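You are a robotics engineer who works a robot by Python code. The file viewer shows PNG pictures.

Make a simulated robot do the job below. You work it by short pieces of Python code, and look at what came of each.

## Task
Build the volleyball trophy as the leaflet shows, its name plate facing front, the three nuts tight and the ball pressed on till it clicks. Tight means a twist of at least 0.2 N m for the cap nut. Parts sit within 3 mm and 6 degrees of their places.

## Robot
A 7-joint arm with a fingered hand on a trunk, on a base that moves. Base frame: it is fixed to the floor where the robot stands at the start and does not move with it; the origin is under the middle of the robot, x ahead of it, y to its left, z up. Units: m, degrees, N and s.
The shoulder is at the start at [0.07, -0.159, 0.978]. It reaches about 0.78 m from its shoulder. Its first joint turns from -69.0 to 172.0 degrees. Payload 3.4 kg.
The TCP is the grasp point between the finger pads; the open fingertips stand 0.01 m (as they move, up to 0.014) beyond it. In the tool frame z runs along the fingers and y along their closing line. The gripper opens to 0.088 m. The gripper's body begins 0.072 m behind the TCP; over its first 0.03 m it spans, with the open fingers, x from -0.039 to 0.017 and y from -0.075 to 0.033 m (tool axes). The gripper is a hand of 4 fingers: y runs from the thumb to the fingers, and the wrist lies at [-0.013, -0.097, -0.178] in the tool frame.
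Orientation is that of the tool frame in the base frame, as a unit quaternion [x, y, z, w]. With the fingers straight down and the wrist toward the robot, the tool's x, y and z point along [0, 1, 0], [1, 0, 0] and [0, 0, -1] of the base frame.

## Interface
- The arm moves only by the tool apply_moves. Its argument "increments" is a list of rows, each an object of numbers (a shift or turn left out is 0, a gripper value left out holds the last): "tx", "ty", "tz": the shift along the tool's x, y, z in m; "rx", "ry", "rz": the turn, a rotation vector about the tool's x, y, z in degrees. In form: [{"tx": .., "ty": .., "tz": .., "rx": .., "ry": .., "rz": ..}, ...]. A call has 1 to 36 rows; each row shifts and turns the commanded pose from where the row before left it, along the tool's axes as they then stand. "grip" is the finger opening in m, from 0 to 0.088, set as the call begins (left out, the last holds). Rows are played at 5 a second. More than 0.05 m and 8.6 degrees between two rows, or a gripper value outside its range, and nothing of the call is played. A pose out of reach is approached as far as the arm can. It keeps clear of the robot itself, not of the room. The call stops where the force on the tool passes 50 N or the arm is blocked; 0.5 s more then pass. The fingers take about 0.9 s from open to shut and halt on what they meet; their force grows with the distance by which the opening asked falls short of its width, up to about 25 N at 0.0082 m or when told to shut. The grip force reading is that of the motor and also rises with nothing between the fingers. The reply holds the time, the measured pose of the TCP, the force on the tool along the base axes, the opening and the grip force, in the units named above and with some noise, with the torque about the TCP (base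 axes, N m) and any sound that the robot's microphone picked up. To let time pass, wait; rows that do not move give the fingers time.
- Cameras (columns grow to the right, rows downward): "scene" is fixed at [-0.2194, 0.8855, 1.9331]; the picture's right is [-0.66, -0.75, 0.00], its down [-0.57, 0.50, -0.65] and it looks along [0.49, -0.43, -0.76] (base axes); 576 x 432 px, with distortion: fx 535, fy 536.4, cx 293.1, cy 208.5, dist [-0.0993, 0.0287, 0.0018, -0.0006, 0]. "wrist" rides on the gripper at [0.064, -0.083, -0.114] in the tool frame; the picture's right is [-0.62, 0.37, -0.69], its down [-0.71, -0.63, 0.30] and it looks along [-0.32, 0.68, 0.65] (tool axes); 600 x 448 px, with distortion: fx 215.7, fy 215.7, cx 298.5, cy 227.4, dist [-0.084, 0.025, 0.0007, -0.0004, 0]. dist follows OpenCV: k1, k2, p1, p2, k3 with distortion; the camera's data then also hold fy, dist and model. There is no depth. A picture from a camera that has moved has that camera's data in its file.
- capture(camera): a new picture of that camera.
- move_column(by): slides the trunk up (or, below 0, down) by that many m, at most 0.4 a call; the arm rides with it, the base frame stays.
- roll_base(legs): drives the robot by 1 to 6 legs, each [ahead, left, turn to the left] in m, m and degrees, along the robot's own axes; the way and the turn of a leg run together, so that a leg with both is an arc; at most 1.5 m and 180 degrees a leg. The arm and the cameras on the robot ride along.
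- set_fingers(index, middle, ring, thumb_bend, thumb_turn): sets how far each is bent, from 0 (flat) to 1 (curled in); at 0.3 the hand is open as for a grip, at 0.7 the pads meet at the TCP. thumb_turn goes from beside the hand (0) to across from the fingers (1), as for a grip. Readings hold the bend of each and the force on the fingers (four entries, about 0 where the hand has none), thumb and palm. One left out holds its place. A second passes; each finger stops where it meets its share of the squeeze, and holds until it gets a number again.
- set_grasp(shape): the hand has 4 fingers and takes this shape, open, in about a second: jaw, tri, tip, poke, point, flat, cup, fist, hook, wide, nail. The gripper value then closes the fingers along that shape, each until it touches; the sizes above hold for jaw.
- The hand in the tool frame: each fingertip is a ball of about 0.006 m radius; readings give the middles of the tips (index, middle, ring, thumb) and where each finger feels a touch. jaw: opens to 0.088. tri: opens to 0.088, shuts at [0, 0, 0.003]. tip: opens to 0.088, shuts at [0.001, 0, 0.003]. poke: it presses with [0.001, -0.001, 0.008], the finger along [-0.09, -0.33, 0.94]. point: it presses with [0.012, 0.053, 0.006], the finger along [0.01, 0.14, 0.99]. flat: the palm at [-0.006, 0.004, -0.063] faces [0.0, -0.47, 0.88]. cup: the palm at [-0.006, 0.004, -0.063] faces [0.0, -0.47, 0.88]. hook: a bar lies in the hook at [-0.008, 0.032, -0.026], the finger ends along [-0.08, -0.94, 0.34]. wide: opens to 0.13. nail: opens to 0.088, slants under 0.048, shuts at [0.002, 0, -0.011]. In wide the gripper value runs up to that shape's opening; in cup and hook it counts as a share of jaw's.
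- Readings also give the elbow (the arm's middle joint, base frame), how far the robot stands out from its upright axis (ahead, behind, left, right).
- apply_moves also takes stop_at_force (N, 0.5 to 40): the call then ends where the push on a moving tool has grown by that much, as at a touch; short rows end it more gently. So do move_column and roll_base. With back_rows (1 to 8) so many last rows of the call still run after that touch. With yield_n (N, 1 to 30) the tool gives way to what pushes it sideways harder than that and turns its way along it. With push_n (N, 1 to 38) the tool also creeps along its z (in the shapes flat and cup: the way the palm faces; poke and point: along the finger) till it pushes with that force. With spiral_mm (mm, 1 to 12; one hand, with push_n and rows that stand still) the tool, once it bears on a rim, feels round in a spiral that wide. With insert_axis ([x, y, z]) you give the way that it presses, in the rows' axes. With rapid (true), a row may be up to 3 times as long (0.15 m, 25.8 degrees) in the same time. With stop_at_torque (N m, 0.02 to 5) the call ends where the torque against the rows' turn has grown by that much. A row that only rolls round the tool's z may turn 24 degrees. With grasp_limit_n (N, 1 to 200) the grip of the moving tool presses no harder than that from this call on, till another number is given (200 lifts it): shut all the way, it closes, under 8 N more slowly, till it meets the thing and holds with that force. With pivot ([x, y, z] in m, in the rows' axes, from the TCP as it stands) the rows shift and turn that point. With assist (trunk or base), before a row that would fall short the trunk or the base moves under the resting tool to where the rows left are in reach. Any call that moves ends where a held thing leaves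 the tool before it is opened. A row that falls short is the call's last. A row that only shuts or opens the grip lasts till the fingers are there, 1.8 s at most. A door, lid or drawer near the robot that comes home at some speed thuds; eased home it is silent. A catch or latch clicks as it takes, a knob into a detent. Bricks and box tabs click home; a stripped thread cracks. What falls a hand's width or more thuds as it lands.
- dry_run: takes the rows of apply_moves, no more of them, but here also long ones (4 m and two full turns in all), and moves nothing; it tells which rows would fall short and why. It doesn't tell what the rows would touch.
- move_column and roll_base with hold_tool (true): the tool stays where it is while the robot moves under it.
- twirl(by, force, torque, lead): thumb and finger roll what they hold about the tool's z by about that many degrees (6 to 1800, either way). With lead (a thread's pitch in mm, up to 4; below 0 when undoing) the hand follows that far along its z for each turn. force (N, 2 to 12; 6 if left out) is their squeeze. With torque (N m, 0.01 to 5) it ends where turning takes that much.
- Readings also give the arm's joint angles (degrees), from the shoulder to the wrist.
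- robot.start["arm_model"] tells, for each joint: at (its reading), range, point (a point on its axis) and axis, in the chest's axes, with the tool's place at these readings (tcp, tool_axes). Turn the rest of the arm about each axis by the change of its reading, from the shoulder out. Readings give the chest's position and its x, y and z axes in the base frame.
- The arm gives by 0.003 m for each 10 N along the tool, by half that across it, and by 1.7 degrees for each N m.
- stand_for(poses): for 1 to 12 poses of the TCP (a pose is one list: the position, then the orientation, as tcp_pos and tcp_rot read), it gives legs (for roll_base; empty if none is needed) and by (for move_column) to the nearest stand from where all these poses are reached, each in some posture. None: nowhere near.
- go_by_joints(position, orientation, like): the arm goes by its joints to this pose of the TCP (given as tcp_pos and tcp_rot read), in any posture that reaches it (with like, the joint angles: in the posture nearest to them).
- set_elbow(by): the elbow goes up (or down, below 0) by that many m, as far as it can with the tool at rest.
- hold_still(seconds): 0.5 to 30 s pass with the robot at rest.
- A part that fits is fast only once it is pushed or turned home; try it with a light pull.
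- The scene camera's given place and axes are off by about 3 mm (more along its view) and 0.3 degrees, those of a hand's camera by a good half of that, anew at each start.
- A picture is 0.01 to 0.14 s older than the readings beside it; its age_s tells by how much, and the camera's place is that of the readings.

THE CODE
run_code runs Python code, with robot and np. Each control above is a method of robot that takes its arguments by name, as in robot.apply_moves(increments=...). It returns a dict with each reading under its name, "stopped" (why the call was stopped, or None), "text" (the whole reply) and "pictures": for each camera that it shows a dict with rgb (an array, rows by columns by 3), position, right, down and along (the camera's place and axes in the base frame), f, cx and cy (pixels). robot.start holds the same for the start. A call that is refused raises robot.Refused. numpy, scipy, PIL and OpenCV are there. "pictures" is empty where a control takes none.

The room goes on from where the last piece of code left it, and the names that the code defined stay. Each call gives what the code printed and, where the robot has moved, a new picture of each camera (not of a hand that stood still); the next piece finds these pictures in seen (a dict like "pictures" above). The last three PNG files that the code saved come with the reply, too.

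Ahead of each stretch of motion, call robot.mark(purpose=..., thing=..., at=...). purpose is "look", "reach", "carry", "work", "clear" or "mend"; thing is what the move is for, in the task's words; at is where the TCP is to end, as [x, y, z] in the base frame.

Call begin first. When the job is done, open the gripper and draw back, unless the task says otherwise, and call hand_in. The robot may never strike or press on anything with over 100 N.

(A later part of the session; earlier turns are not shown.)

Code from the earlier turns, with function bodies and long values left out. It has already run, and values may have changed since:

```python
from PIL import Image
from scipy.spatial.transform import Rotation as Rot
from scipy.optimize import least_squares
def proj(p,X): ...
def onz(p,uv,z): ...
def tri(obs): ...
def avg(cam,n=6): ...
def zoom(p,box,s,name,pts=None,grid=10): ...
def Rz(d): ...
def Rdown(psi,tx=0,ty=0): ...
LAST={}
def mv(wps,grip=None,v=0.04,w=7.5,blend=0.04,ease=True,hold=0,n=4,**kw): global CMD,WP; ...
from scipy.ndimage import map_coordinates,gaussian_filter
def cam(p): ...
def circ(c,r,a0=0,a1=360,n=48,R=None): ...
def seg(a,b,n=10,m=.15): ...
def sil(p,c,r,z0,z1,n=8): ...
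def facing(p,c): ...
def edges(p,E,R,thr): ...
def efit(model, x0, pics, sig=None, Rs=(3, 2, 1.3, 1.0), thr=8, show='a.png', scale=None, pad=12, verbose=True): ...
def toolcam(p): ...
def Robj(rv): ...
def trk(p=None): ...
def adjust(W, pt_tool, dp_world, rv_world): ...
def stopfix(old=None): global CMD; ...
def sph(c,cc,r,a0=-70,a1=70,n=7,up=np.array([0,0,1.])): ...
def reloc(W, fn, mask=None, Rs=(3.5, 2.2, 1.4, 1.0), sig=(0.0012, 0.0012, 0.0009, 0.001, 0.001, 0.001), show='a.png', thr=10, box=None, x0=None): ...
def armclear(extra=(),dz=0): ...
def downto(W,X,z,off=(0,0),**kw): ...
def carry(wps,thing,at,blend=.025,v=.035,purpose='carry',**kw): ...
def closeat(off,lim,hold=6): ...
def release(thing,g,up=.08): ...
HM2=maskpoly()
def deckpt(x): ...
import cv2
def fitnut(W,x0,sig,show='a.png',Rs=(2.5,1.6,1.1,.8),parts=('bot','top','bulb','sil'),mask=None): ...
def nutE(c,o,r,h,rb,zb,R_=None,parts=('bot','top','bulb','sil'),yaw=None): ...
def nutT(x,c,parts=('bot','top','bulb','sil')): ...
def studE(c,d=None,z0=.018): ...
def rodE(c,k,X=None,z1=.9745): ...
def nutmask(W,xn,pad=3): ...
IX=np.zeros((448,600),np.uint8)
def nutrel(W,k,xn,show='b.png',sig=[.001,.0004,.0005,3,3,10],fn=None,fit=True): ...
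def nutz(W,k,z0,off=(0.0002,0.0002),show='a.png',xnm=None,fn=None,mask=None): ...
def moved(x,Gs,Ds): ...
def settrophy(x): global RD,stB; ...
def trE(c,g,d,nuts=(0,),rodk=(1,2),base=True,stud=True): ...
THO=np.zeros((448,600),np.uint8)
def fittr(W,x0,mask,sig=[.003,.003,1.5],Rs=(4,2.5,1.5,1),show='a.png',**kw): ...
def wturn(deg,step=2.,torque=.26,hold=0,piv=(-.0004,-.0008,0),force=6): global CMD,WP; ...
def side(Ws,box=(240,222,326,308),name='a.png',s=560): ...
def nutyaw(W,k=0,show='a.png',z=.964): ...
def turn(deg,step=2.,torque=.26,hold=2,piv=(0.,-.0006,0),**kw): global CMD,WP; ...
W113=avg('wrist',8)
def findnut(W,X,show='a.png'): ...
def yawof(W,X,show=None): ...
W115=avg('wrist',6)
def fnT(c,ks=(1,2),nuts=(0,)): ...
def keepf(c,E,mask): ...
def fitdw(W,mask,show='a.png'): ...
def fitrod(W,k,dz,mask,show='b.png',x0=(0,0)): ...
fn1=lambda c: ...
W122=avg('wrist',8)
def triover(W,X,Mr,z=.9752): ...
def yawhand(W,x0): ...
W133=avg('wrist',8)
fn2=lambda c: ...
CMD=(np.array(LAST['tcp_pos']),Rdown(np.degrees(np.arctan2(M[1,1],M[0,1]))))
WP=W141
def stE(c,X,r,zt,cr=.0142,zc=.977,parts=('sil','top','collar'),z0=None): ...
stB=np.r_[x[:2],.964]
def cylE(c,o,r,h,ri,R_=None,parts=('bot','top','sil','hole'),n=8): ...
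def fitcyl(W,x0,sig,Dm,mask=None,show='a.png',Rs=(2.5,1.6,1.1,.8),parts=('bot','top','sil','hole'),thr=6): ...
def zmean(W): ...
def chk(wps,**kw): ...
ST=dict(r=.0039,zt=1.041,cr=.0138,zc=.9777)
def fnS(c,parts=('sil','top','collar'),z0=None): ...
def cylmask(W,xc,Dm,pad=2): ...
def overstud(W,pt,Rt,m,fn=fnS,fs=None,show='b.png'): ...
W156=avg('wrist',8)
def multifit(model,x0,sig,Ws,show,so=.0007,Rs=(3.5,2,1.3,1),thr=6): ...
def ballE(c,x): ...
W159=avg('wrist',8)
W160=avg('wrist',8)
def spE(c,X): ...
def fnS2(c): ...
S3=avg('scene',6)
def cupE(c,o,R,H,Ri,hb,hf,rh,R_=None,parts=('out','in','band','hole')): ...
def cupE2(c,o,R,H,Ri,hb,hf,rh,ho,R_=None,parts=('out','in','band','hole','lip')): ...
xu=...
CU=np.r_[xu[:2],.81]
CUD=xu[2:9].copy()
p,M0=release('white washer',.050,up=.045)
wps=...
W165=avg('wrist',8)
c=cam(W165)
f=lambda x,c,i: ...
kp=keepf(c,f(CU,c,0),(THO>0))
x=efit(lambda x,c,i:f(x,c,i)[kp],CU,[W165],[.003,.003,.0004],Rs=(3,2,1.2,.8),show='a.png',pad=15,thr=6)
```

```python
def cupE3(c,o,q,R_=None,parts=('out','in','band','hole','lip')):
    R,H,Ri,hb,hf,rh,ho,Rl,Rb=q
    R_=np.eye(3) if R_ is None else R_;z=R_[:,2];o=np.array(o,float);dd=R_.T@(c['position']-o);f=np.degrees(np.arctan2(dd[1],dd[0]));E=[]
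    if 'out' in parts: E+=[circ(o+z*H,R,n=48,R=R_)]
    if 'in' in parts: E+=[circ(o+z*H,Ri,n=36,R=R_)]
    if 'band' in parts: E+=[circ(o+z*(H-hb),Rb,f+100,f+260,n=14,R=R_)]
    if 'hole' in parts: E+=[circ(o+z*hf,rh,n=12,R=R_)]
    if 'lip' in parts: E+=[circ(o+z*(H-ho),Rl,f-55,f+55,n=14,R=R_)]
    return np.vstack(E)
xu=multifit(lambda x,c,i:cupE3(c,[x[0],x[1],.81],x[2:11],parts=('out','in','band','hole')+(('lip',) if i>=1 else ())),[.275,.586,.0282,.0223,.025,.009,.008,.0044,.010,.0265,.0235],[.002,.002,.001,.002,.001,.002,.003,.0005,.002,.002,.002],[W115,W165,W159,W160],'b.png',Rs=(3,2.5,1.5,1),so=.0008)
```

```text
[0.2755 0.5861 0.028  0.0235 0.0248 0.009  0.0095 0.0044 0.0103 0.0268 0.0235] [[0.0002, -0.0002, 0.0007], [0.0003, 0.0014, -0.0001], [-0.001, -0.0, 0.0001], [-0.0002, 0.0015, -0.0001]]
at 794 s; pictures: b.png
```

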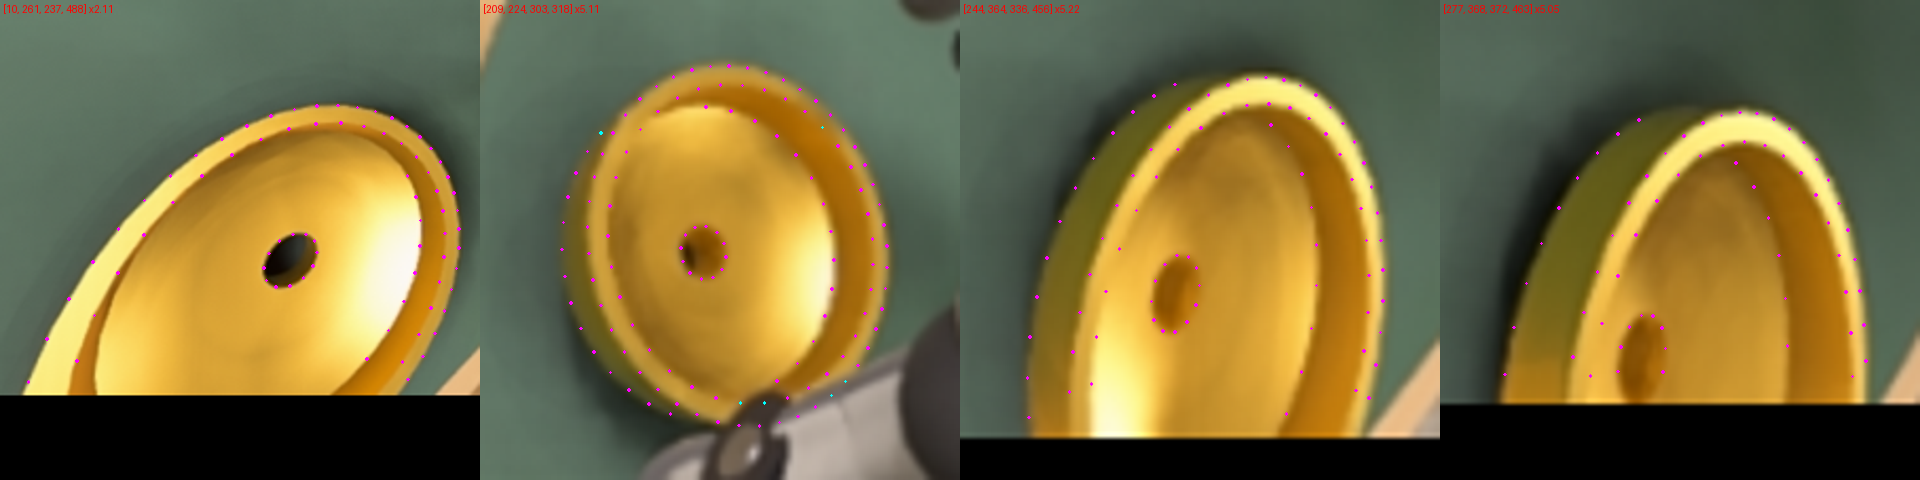

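```python
CUQ=xu[2:11].copy();CUQ[1]-=.0003;CUQ[4]-=.0003
c=cam(W165);f=lambda x,c,i:cupE3(c,x[:3],CUQ);kp=keepf(c,f(CU,c,0),(THO>0))
CU=efit(lambda x,c,i:f(x,c,i)[kp],x,[W165],[.003,.003,.0004],Rs=(2,1.2,.8),show=None,thr=6)
downto(W165,CU,.8312,off=(0,-.0006),v=.008,stop_at_force=4);stopfix(CMD[1]);W166=avg('wrist',8);trk(W166)
def fitcup(W,x0,sig,mask,show='a.png',Rs=(3,1.8,1.1,.8),parts=('out','in','band','hole','lip')):
    tc=toolcam(W);x0=np.array(x0,float);f=lambda x,c,i:cupE3(c,x[:3],CUQ,Robj([x[3],x[4],0]),parts)
    keep=keepf(tc,f(x0,tc,0),mask)
    return efit(lambda x,c,i:f(x,c,i)[keep],x0,[tc],sig,thr=6,show=show,Rs=Rs,pad=14)
THC=np.zeros((448,600),np.uint8);cv2.fillPoly(THC,[np.array([[236,325],[244,308],[262,298],[290,292],[300,275],[312,255],[345,232],[380,230],[385,300],[320,325],[280,335],[245,342]],np.int32)],1)
xc=fitcup(W166,[0,-.0006,zmean(W166)-.81,0,0],[.002,.002,.0004,.3,.3],THC)
if abs(xc[0])<.0025 and abs(xc[1]+.0006)<.0025:
    W167=closeat([xc[0]*.9,(xc[1]+.0006)*.9,0],9,hold=5);zoom(W167,(220,210,340,330),7,'b.png')
```

```text
fit [0.2758 0.5874 0.8101] 
  sd [0.0002 0.0002 0.0004] n 100 med 0.08
  xy step [0.0017 0.0005]
t 795.6 p [0.2766 0.5864 0.8307] psi 0.0 z [ 0.004 -0.001 -1.   ] F [-0.3, -0.9, 0.0] T [-0.02, 0.0, 0.04] w 0.074 ff 0.0 q [ 108.  -13.   57.  112. -106.  -82.  153.] STOP: None
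   >> joints allow a turn about the tool's z of: [40.0, -190.0]
  tracking err [ 0.0007  0.     -0.0004] [-0.0986 -0.1134  0.0161]
fit [-0.0004 -0.0009  0.0206  0.0096  0.0242] 
  sd [0.0002 0.0004 0.0004 0.2489 0.2703] n 76 med 0.12
t 797.8 p [0.2765 0.5863 0.8305] psi 0.0 z [ 0.004 -0.001 -1.   ] F [0.3, -0.9, 0.1] T [0.01, -0.03, 0.01] w 0.047 ff 8.5 q [ 108.  -13.   57.  112. -106.  -82.  153.] STOP: None
   >> mean force: [-0.12, 0.05, -0.34]
   >> touch: [[0.0059, 0.0245, 0.0026], [-0.007, 0.0239, 0.0027], -, [-0.0001, -0.0282, 0.002]]
   >> joints allow a turn about the tool's z of: [40.0, -190.0]
   [[0.0077, 0.0277, 0.003], [-0.0068, 0.0275, 0.0036], [-0.0211, -0.0062, -0.0515], [0.0005, -0.0317, 0.0032]] [4.7, 4.1, 0.1, 0.1, 9.0, 0.0]
at 798 s; pictures: scene, wrist, a.png, b.png
```

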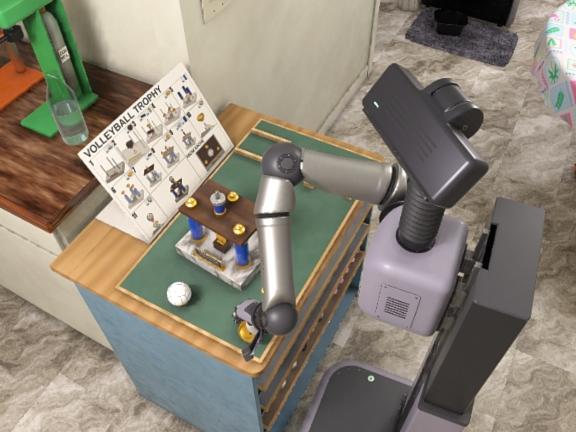

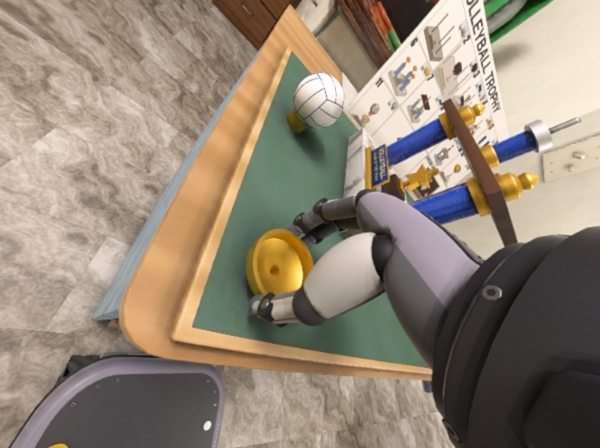

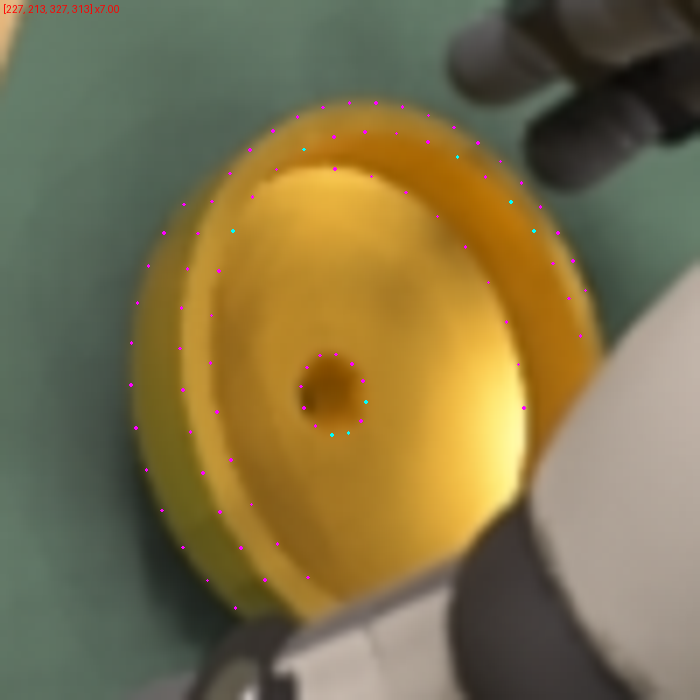

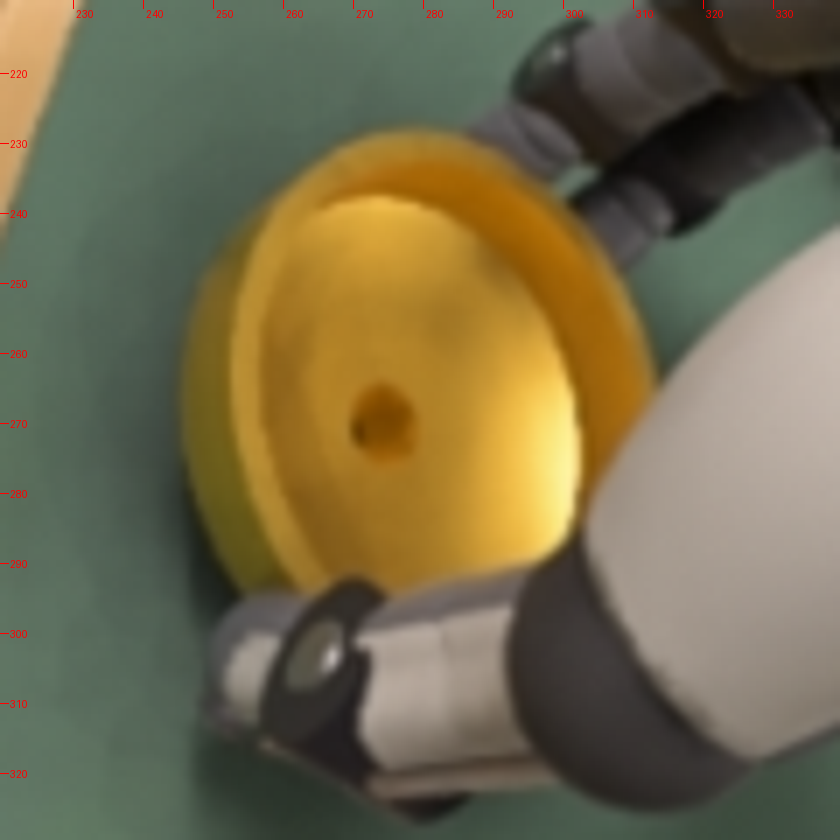

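```python
p,M0=CMD;Mr=Rdown(-25)
wps=[(p+[0,0,.08],M0),([.36,.56,1.05],Rdown(-12)),([stB[0]-.025,stB[1]+.012,1.088],Mr),([stB[0],stB[1],1.086],Mr),([stB[0],stB[1],1.077],Mr)]
print(chk(wps+[([stB[0],stB[1],1.035],Mr)]))
W168=carry(wps,'gold cup',[stB[0],stB[1],1.039],blend=.012,v=.035);W168=avg('wrist',8)
THC=np.zeros((448,600),np.uint8);cv2.fillPoly(THC,[np.array([[247,300],[252,292],[270,289],[294,287],[302,280],[311,262],[345,232],[380,230],[385,300],[320,328],[280,330],[247,316]],np.int32)],1)
xc=fitcup(W168,xc,[.002,.0015,.001,4,4],THC)
def cupmask(W,xc,pad=2):
    tc=toolcam(W);R_=Robj([xc[3],xc[4],0]);P=np.vstack([circ(xc[:3]+R_[:,2]*h,r,R=R_)[:,:3] for h,r in ((0,.014),(.013,.027),(.0232,.028))])
    m=np.zeros((448,600),np.uint8);cv2.fillConvexPoly(m,cv2.convexHull(np.round(proj(tc,P)).astype(np.int32)),1)
    return cv2.dilate(m,np.ones((2*pad+1,2*pad+1),np.uint8))
def waE(c,X):
    f=facing(c,X);return np.vstack([cylE(c,[X[0],X[1],1.0097],.017,.009,.0049,parts=('top','bot')),sil(c,X,.012,.98,.996,5),circ([X[0],X[1],ST['zc']],.012,f-70,f+70,n=10),circ([X[0],X[1],.964],ST['cr'],f-75,f+75,n=12)])
def fnS3(c): return np.vstack([fnS(c,parts=('top',)),waE(c,stB)])
m=(HM2>0)|(THC>0)|(IX>0)|(cupmask(W168,xc,1)>0)
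e,rv=overstud(W168,xc[:3],Robj([xc[3],xc[4],0]),m,fn=fnS3,fs=lambda x,c,i:waE(c,stB[:2]+x))
```

```text
every row is in reach
t 801.2 p [0.4977 0.4865 1.0762] psi -24.7 z [ 0.  0. -1.] F [-0.3, 0.5, 0.0] T [0.01, -0.01, 0.02] w 0.0469 ff 8.2 q [132.  26.  63. 102. -88. -94. 115.] STOP: None
   >> touch: [[0.0052, 0.0242, 0.0027], [-0.0071, 0.0237, 0.0029], -, [0.001, -0.0287, 0.0021]]
   >> joints allow a turn about the tool's z of: [100.0, -210.0]
  tracking err [-0.0004 -0.0011 -0.0007] [-0.0243  0.012   0.2963]
   [[0.0071, 0.0284, 0.0043], [-0.0068, 0.0275, 0.0036], [-0.0212, -0.0032, -0.0555], [0.0015, -0.0332, 0.003]] [4.4, 3.9, 0.0, 0.0, 8.3, 0.1]
fit [-0.0009 -0.002   0.0203  0.607  -1.2492] 
  sd [0.0005 0.0008 0.0009 0.5658 0.6302] n 72 med 0.13
  reloc [-0.0013 -0.0002 -0.0004  0.0003 -0.0008  0.0034] sd [0.0003 0.0002 0.0003] n 116 / 185 med 0.18
fit [0.0001 0.    ] 
  sd [0.0001 0.0001] n 53 med 0.12
  rel stud tip [-0.0036 -0.0012  0.0147] tilt [-0.8922  1.0381  0.    ] tcp z 1.0759
at 801 s; pictures: scene, wrist, a.png, b.png
```

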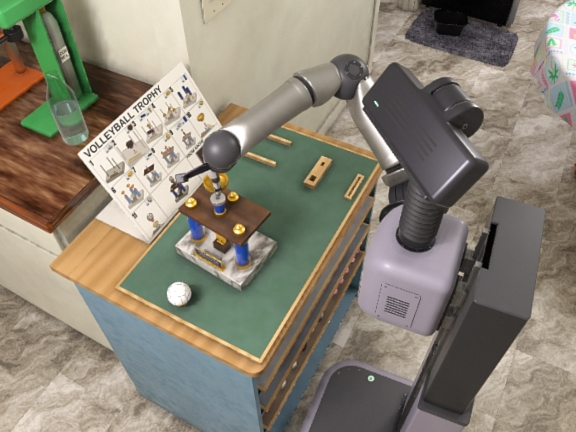

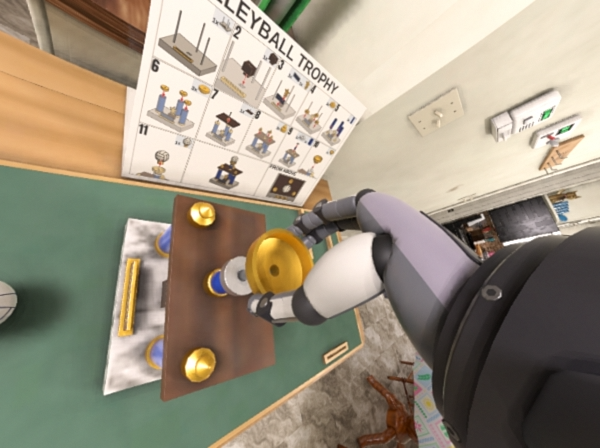

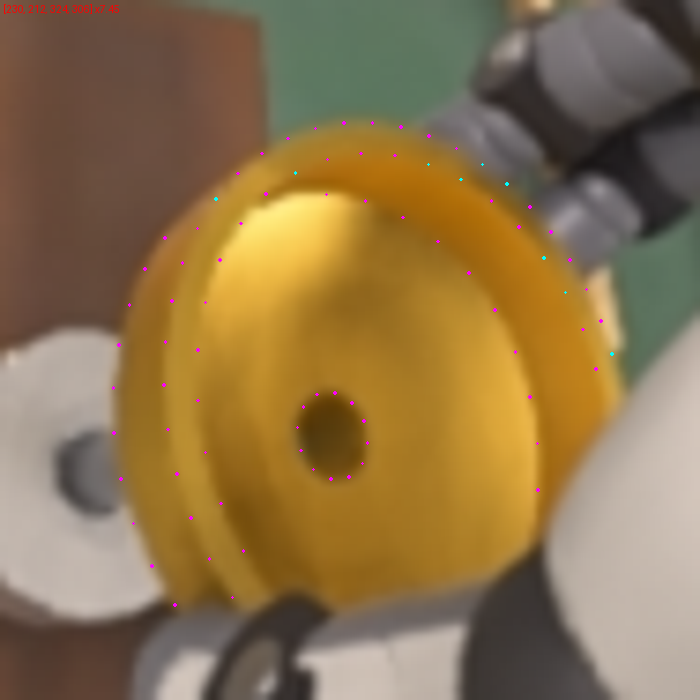

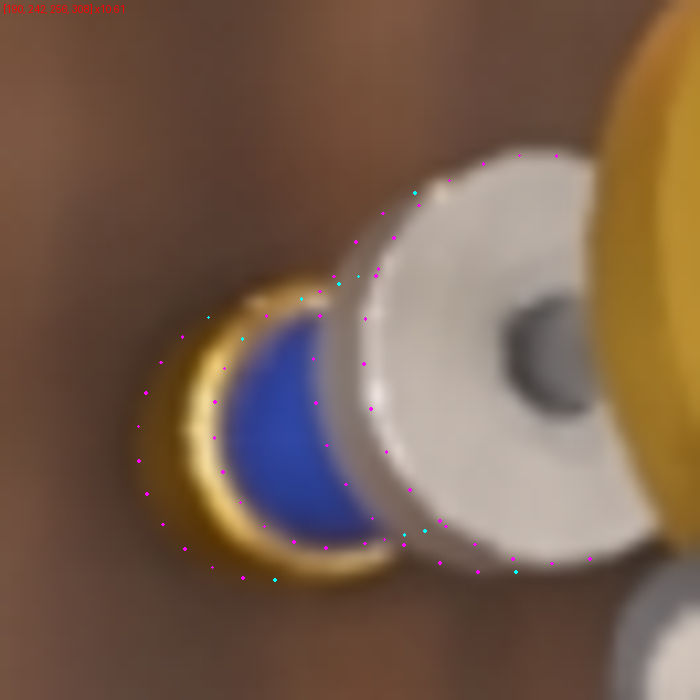

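```python
bias=np.array([.0003,-.0003,0]);e0=e-bias
p1,M1=adjust(W168,xc[:3],np.array([-e0[0]*.8,-e0[1]*.8,.0035-e[2]]),-rv*.6)
mv([(p1,M1)],v=.004,ease=False,stop_at_force=3);stopfix(M1);W169=avg('wrist',8)
xc=fitcup(W169,xc,[.001,.001,.0006,3,3],THC)
m=(HM2>0)|(THC>0)|(IX>0)|(cupmask(W169,xc,1)>0)
e,rv=overstud(W169,xc[:3],Robj([xc[3],xc[4],0]),m,fn=fnS3,fs=lambda x,c,i:waE(c,stB[:2]+x))
```

```text
t 802.3 p [0.503  0.4869 1.0658] psi -24.7 z [ 0.006  0.006 -1.   ] F [0.1, -0.3, -0.6] T [0.03, -0.01, 0.02] w 0.0468 ff 8.7 q [132.  26.  62. 102. -89. -93. 116.] STOP: None
   >> touch: [[0.0043, 0.0235, 0.003], [-0.0073, 0.0239, 0.0032], -, [-0.0005, -0.0278, 0.0017]]
   >> joints allow a turn about the tool's z of: [110.0, -240.0]
fit [-0.0016 -0.002   0.0202  0.5862 -1.3043] 
  sd [0.0003 0.0004 0.0005 0.5236 0.6448] n 68 med 0.15
  reloc [-0.0003 -0.0003  0.0005  0.0002 -0.0012  0.0035] sd [0.0003 0.0002 0.0003] n 120 / 185 med 0.22
fit [0.0002 0.0001] 
  sd [0.0002 0.0001] n 46 med 0.14
  rel stud tip [ 0.0002 -0.001   0.0043] tilt [-0.5093  0.6725  0.    ] tcp z 1.0655
at 802 s; pictures: scene, wrist, a.png, b.png
```

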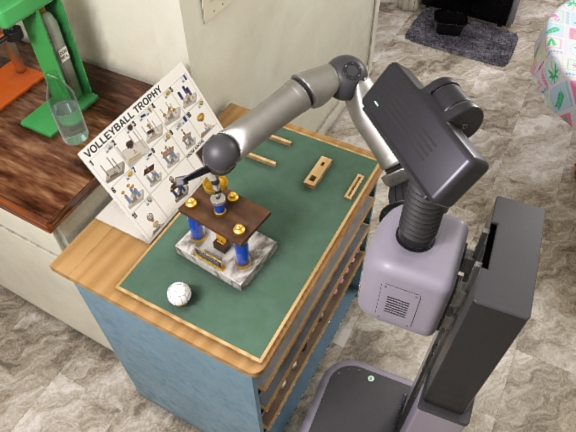

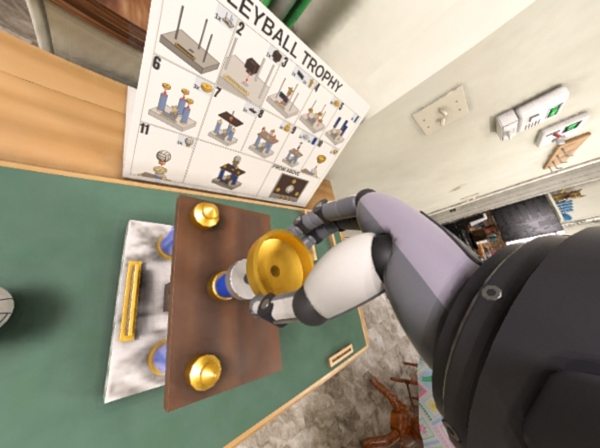

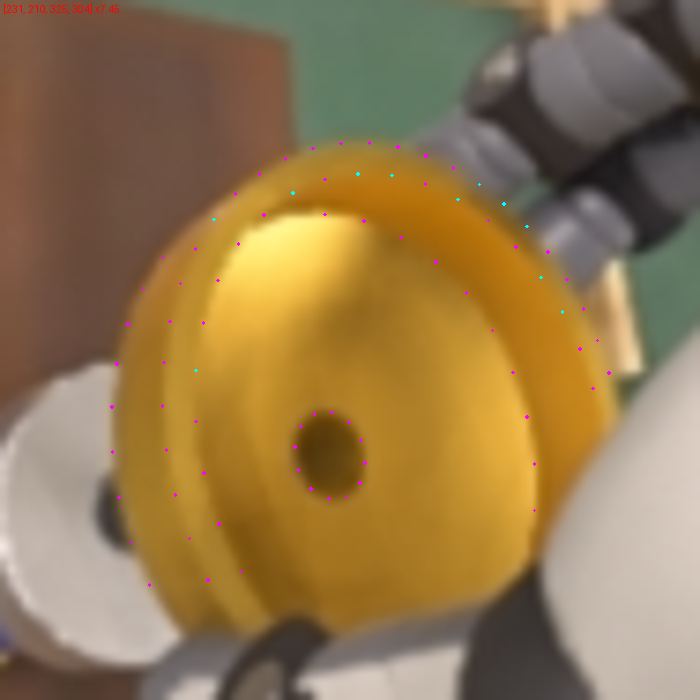

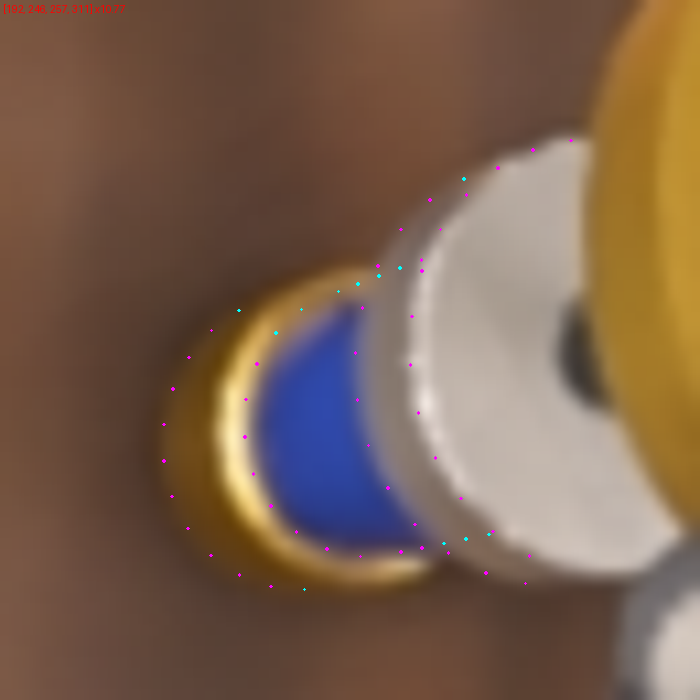

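```python
p1,M1=adjust(W169,xc[:3],np.array([0,.0009,-.002]),-rv*.3)
mv([(p1,M1),(p1+[0,0,-.0023-.0223-.002],M1)],v=.0025,blend=.001,ease=False,stop_at_force=3);stopfix(M1);W170=avg('wrist',8);print(LAST['finger forces'])
xc2=fitcup(W170,xc,[.001,.001,.001,3,3],THC,parts=('out','in','band','lip'))
m=(HM2>0)|(THC>0)|(IX>0)|(cupmask(W170,xc2,1)>0)
tp,tM,c=reloc(W170,fnS3,m,sig=(.0012,.0012,.0009,.001,.001,.003),show='b.png');print(tp+tM@xc2[:3]-np.r_[stB[:2],ST['zt']],np.degrees(np.cross([0,0,1],tM@Robj([xc2[3],xc2[4],0])[:,2])))
```

```text
t 805.0 p [0.5032 0.488  1.0393] psi -24.9 z [ 0.017  0.011 -1.   ] F [-1.0, -0.3, 1.9] T [0.01, 0.0, 0.01] w 0.0407 ff 9.2 q [129.  26.  60. 104. -92. -91. 120.] STOP: None
   >> touch: [[0.0071, 0.023, 0.0024], [-0.0071, 0.0241, 0.0031], -, [-0.0001, -0.028, 0.0018]]
   >> joints allow a turn about the tool's z of: [120.0, -250.0]
[3.4, 4.6, 0.0, 0.0, 8.8, 0.1]
fit [-0.0027 -0.0019  0.0186  0.559  -0.9998] 
  sd [0.0005 0.0009 0.0009 0.6347 0.7535] n 58 med 0.15
  reloc [ 0.0006 -0.0009 -0.0008  0.0001 -0.0008  0.0028] sd [0.0003 0.0002 0.0003] n 99 / 185 med 0.24
[ 0.0005 -0.0003 -0.0205] [-0.0166 -0.0543  0.    ]
at 805 s; pictures: scene, wrist, a.png, b.png
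```

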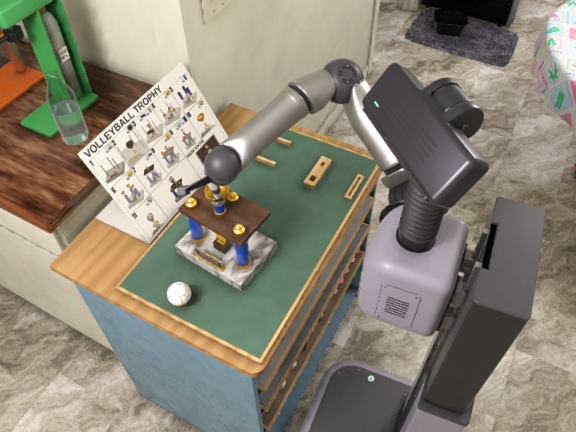

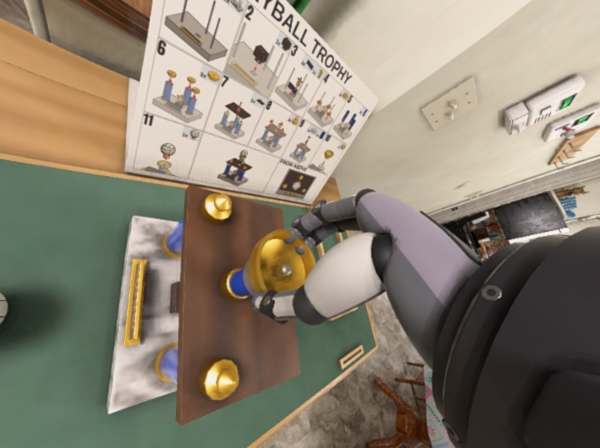

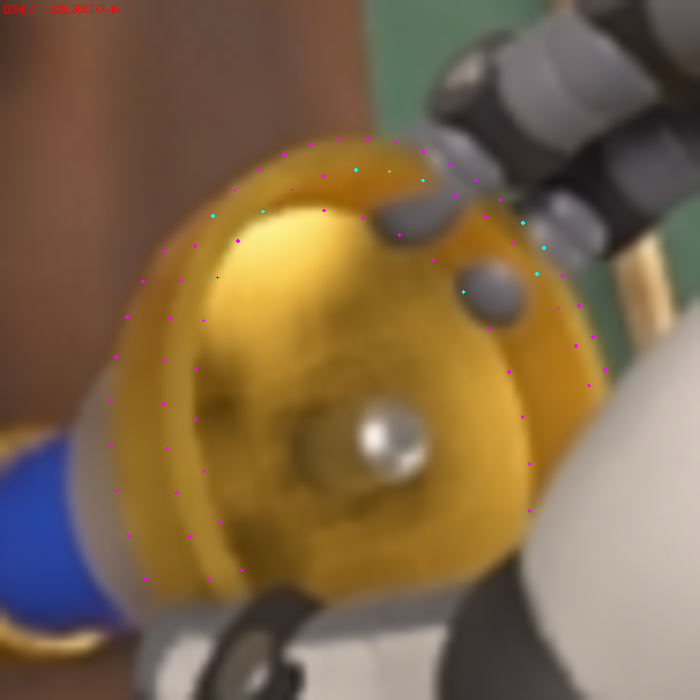

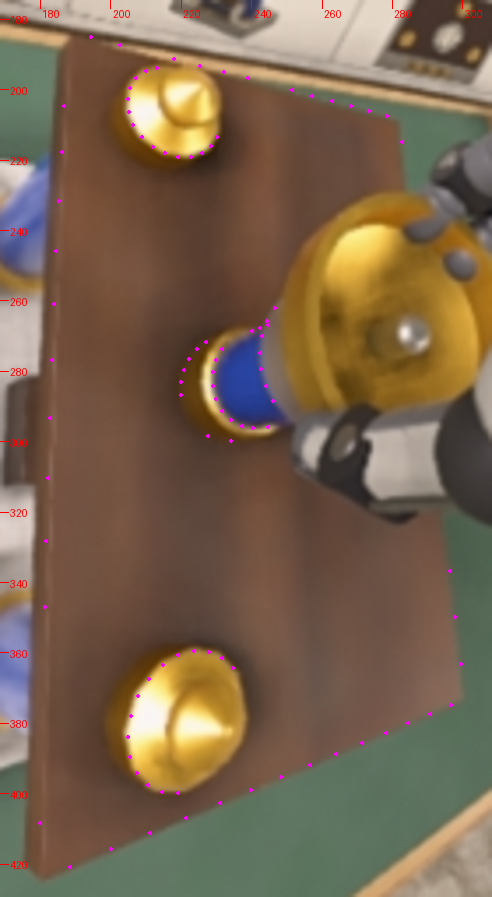

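```python
def ballE2(c,o,rs,hc,R,R_=None,parts=('ball','stem'),a=60):
    R_=np.eye(3) if R_ is None else R_;z=R_[:,2];o=np.array(o,float);dd=R_.T@(c['position']-o);f=np.degrees(np.arctan2(dd[1],dd[0]));E=[]
    if 'ball' in parts: E+=[sph(c,o+z*hc,R,-140,140,n=36,up=z)]
    if 'stem' in parts: E+=[circ(o,rs,f-a,f+a,n=12,R=R_)]
    if 'sil' in parts:
        b=np.degrees(np.arccos(min(1,rs/np.hypot(*dd[:2]))))
        for sg in(1,-1):
            u=R_@[rs*np.cos(np.radians(f+sg*b)),rs*np.sin(np.radians(f+sg*b)),0];E+=[seg(o+u,o+u+z*.008,4,.12)]
    return np.vstack(E)
xb=multifit(lambda x,c,i:ballE2(c,[x[0],x[1],.81],x[2],x[3],x[4],parts=('ball','stem','sil'),a=80),[.4497,.6572,.011,.0435,.0275],[.002,.002,.001,.002,.0005],[W159,W160,W165,W166],'a.png',Rs=(3,2,1.3,1),thr=5)
def unwrap(W,C,R,s=6000):
    c=cam(W);g=np.arange(-R,R,1/s);X,Y=np.meshgrid(-g,-g,indexing='ij');Z=np.sqrt(np.maximum(R*R-X*X-Y*Y,0))
    P=np.c_[X.ravel(),Y.ravel(),Z.ravel()];vis=((c['position']-C-P)*P).sum(1)>0
    uv=proj(c,P+C).reshape(*X.shape,2).astype(np.float32);im=cv2.remap(W['rgb'],uv[...,0],uv[...,1],cv2.INTER_CUBIC);im[(Z==0)|~vis.reshape(X.shape)]=0;return im
C=np.array([xb[0],xb[1],.81+xb[3]])
Image.fromarray(np.hstack([unwrap(W,C,.0275) for W in (W159,W160,W156,W122)])).save('b.png')
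zoom(W133,(225,20,315,110),9,'c.png',grid=0)
```

```text
[0.4492 0.6592 0.0125 0.0413 0.0276] [[-0.0012, -0.0, 0.0005], [0.0023, -0.001, -0.0], [-0.0, 0.0009, -0.0], [0.0, 0.0001, -0.0001]]
at 805 s; pictures: a.png, b.png, c.png
```

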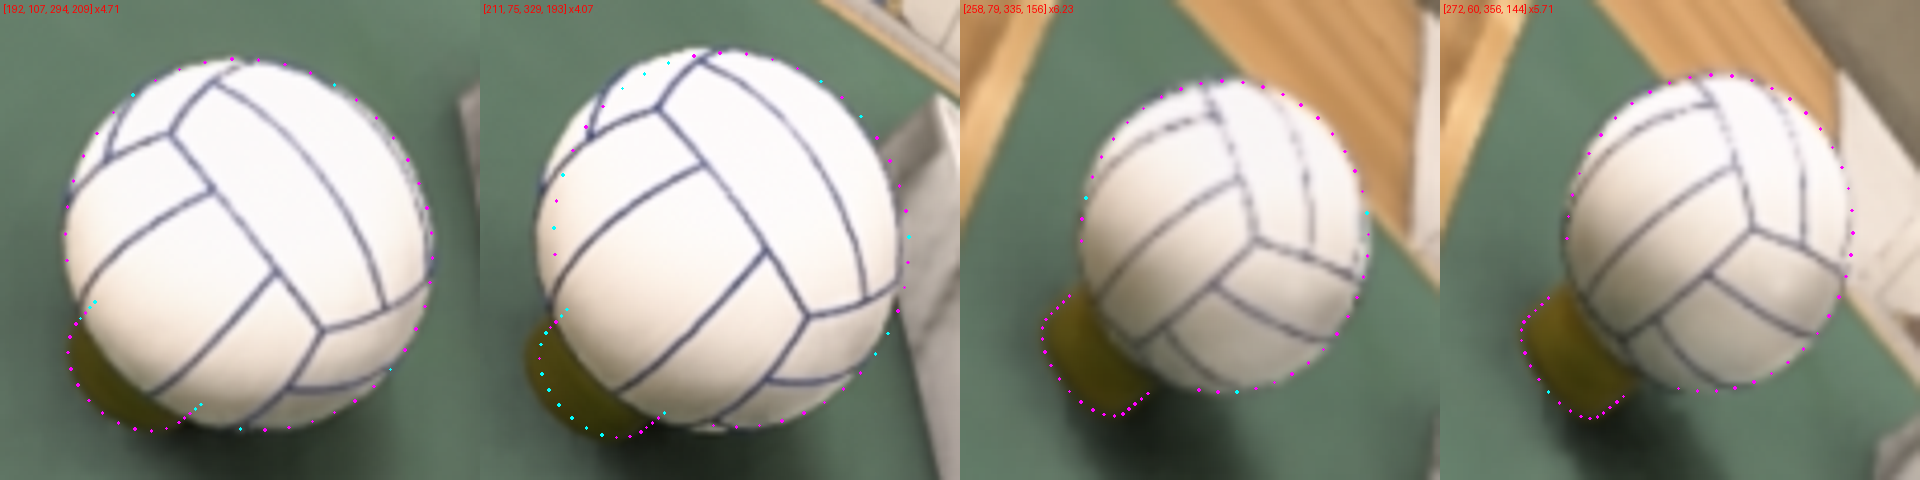

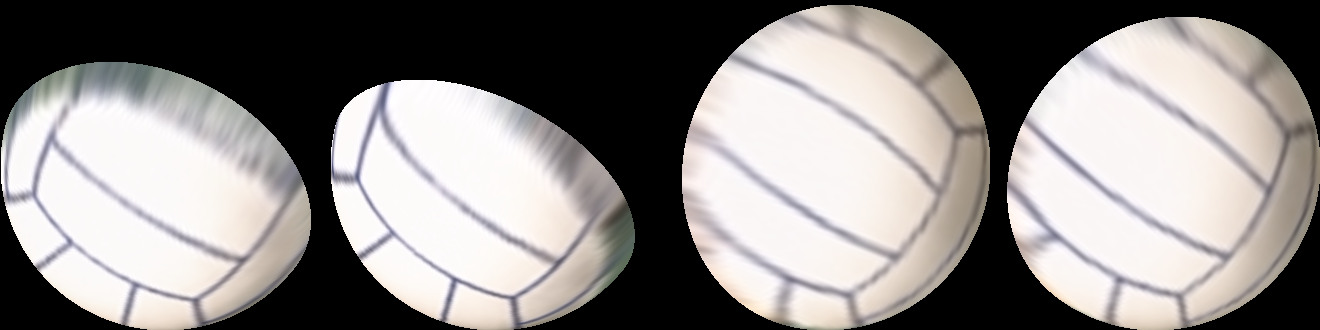

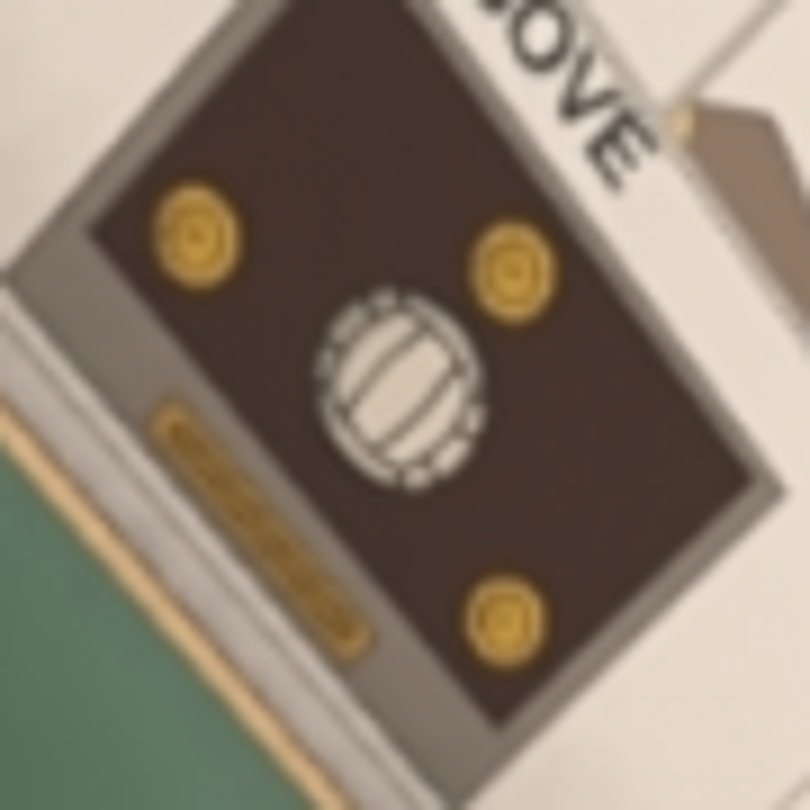

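```python
def seams(a=1/3,n=9):
    t=np.linspace(-.85,.85,n);L=[]
    def line(P0,d): L.append((np.array(P0,float)+t[:,None]*np.array(d,float),np.array(d,float)))
    for s1 in(1,-1):
        for s2 in(1,-1): line([0,s1,s2],[1,0,0]);line([s1,0,s2],[0,1,0]);line([s1,s2,0],[0,0,1])
        for s2 in(a,-a): line([0,s2,s1],[1,0,0]);line([s1,0,s2],[0,1,0]);line([s2,s1,0],[0,0,1])
    P=np.vstack([l[0] for l in L]);T=np.vstack([np.tile(l[1],(n,1)) for l in L]);P/=np.linalg.norm(P,axis=1)[:,None];T-=P*(P*T).sum(1)[:,None];T/=np.linalg.norm(T,axis=1)[:,None];return P,T
from scipy.ndimage import gaussian_filter
def fitball(c,C0,R0,sigC,sigR,mask=None,R=.0275,show='a.png',Rs=(3,2,1.3,1),a=1/3,stem=None):
    g=gaussian_filter(c['rgb'].astype(float)[...,:2].mean(2),.5);P,T=seams(a);sig=np.r_[sigC,np.radians(sigR)];y=np.zeros(6);mask=np.zeros((448,600)) if mask is None else mask
    def pose(y): x=y*sig;return C0+x[:3],Rot.from_rotvec(x[3:]).as_matrix()@R0
    for Rr in Rs:
        C,R_=pose(y);N=P@R_.T;X=C+R*N;v=c['position']-X;vis=(v*N).sum(1)/np.linalg.norm(v,axis=1)>.3;vis&=keepf(c,np.c_[X,N],mask)
        uv=proj(c,X[vis]);tt=proj(c,X[vis]+1e-4*(T@R_.T)[vis])-uv;tt/=np.linalg.norm(tt,axis=1)[:,None];nn=np.c_[-tt[:,1],tt[:,0]]
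        s=np.arange(-Rr,Rr+.01,.1);Q=uv[:,None]+s[None,:,None]*nn[:,None];I=lambda d:map_coordinates(g,[(Q+d*nn[:,None])[...,1],(Q+d*nn[:,None])[...,0]],order=3,mode='nearest')
        rd=np.minimum(I(1.4),I(-1.4))*.3+.35*(I(1.4)+I(-1.4))-I(0);j=(rd*np.exp(-.5*(s/Rr)**2)).argmax(1);ok=rd[np.arange(len(j)),j]>8;ob=uv+s[j][:,None]*nn
        def sm(y):
            C,R_=pose(y);E=sph(c,C,R,-180,172,n=44)
            return E if stem is None else np.vstack([E,ballE2(c,C-R_[:,2]*stem[1],stem[0],stem[1],R,R_,parts=('stem',),a=50)])
        E=sm(y);u2,n2,ok2=edges(c,E,min(Rr,2.5),10);ok2&=keepf(c,E,mask)
        def res(y):
            C,R_=pose(y);e1=((proj(c,C+R*(P@R_.T)[vis])-ob)*nn).sum(1)[ok];e2=((proj(c,sm(y)[:,:3])-u2)*n2).sum(1)[ok2];e=np.r_[e1,e2]/.35;k=max(.8,Rr*.7)
            return np.r_[np.sign(e)*k*np.sqrt(np.log1p((e/k)**2)),y]
        r=least_squares(res,y);y=r.x
    C,R_=pose(y);sd=np.sqrt(np.diag(np.linalg.inv(r.jac.T@r.jac)))*sig
    print('  ball',C,'sd',sd[:3],np.degrees(sd[3:]),'n',ok.sum(),ok2.sum(),'med %.2f'%(np.median(np.abs(r.fun[:-6]))*.35))
    if show:
        pts=np.vstack([proj(c,C+R*(P@R_.T)[vis])[ok],proj(c,sm(y)[:,:3])[ok2]]);lo=pts.min(0)-10;hi=pts.max(0)+10;zoom(c,(*lo,*hi),750/(hi-lo).max(),show,pts=pts,grid=20)
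    return C,R_
for W,nm in ((W159,'a.png'),(W160,'b.png'),(W122,'c.png')):
    C,R_=fitball(cam(W),np.array([.4492,.658,.8525]),Rz(54),[.002,.002,.001],[2,2,6],show=nm,Rs=(4,3,2,1.3,1));print('  yaw',np.degrees(np.arctan2(R_[1,0],R_[0,0])),'tilt',np.degrees(np.cross([0,0,1],R_[:,2])))
```

```text
ball [0.4471 0.6595 0.8526] sd [0.0002 0.0001 0.0002] [0.2193 0.2252 0.1949] n 55 43 med 0.09
  yaw 55.773418698275734 tilt [-0.0992 -0.1938  0.    ]
  ball [0.4484 0.6611 0.8521] sd [0.0001 0.0001 0.0001] [0.1885 0.1866 0.1696] n 57 41 med 0.10
  yaw 55.94449430880942 tilt [ 0.2681 -0.156   0.    ]
  ball [0.4486 0.6582 0.8547] sd [0.0002 0.0002 0.0004] [0.3048 0.2791 0.2295] n 64 42 med 0.10
  yaw 55.8161537032889 tilt [ 0.0688  0.2509 -0.    ]
at 805 s; pictures: a.png, b.png, c.png
```

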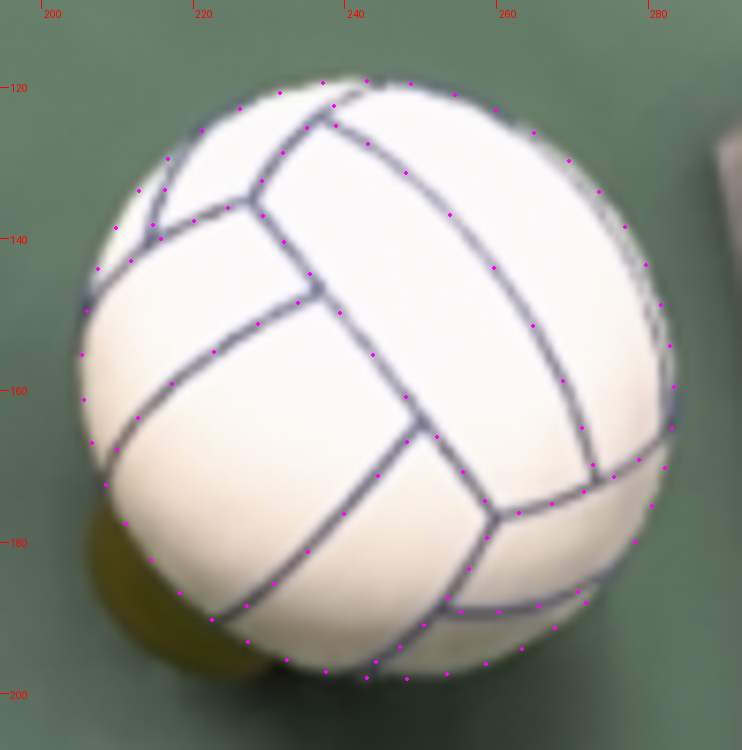

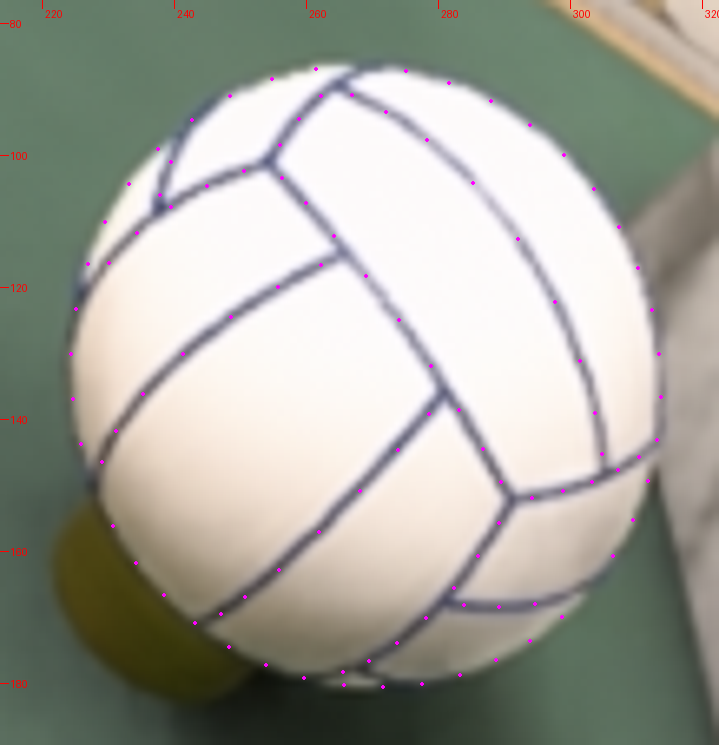

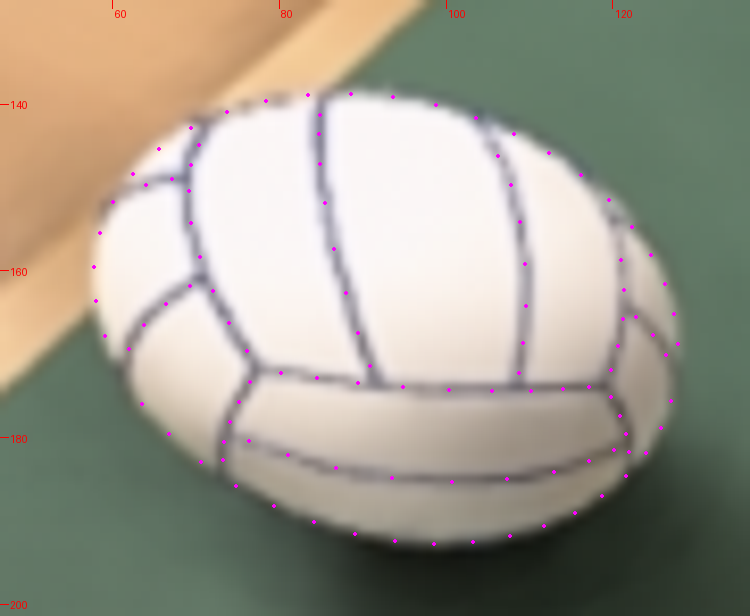

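```python
for R in (.0275,.028):
    print(R,[np.round(fitball(cam(W),np.array([.4492,.658,.8525]),Rz(55.8),[.003,.003,.003],[2,2,6],R=R,show=None)[0],4).tolist() for W in (W159,W160,W122,W156,W166)])
BA=np.array([.4493,.6582,.852]);p,M0=CMD
for psi in (-55,-50,-45,-40,-35):
    Mn=Rdown(psi);Mr=Rdown(psi+49.5)
    a=[(p+[0,0,.028],M0),([.47,.59,1.05],Rdown((psi-25)/2)),([BA[0],BA[1],.97],Mn),([BA[0],BA[1],.893],Mn),([BA[0],BA[1],.852],Mn)]
    b=[([BA[0],BA[1],.96],Mn),([.465,.60,1.085],Rdown(psi+25)),([stB[0]-.005,stB[1]+.02,1.112],Mr),([stB[0],stB[1],1.11],Mr),([stB[0],stB[1],1.07],Mr)]
    print(psi,chk(a),'|',chk(a+b))
```

```text
ball [0.4471 0.6595 0.8526] sd [0.0002 0.0001 0.0002] [0.2199 0.2247 0.1946] n 55 43 med 0.09
  ball [0.4484 0.6609 0.8523] sd [0.0002 0.0001 0.0001] [0.2477 0.2347 0.2124] n 56 31 med 0.12
  ball [0.4483 0.6579 0.8554] sd [0.0002 0.0002 0.0005] [0.3018 0.2775 0.2219] n 64 42 med 0.09
  ball [0.4492 0.6571 0.8568] sd [0.0001 0.0003 0.0005] [0.3363 0.2769 0.2367] n 68 43 med 0.09
  ball [0.4474 0.6593 0.8518] sd [0.0006 0.0001 0.0002] [0.2474 0.3627 0.3207] n 61 44 med 0.10
0.0275 [[0.4471, 0.6595, 0.8526], [0.4484, 0.6609, 0.8523], [0.4483, 0.6579, 0.8554], [0.4492, 0.6571, 0.8568], [0.4474, 0.6593, 0.8518]]
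  ball [0.4491 0.6586 0.8506] sd [0.0002 0.0001 0.0002] [0.2193 0.2237 0.1947] n 55 42 med 0.09
  ball [0.4503 0.6601 0.8506] sd [0.0001 0.0001 0.0001] [0.188  0.1915 0.1714] n 57 41 med 0.10
  ball [0.4502 0.6599 0.8508] sd [0.0002 0.0002 0.0005] [0.301  0.2788 0.2208] n 64 42 med 0.09
  ball [0.4501 0.6596 0.8517] sd [0.0001 0.0003 0.0005] [0.3351 0.2781 0.2383] n 67 42 med 0.09
  ball [0.4516 0.6595 0.8502] sd [0.0006 0.0001 0.0002] [0.2486 0.3645 0.3192] n 61 44 med 0.10
0.028 [[0.4491, 0.6586, 0.8506], [0.4503, 0.6601, 0.8506], [0.4502, 0.6599, 0.8508], [0.4501, 0.6596, 0.8517], [0.4516, 0.6595, 0.8502]]
-55 every row is in reach | every row is in reach
-50 every row is in reach | every row is in reach
-45 every row is in reach | every row is in reach
-40 every row is in reach | every row is in reach
-35 every row is in reach | every row is in reach
at 805 s; pictures: scene, wrist
```

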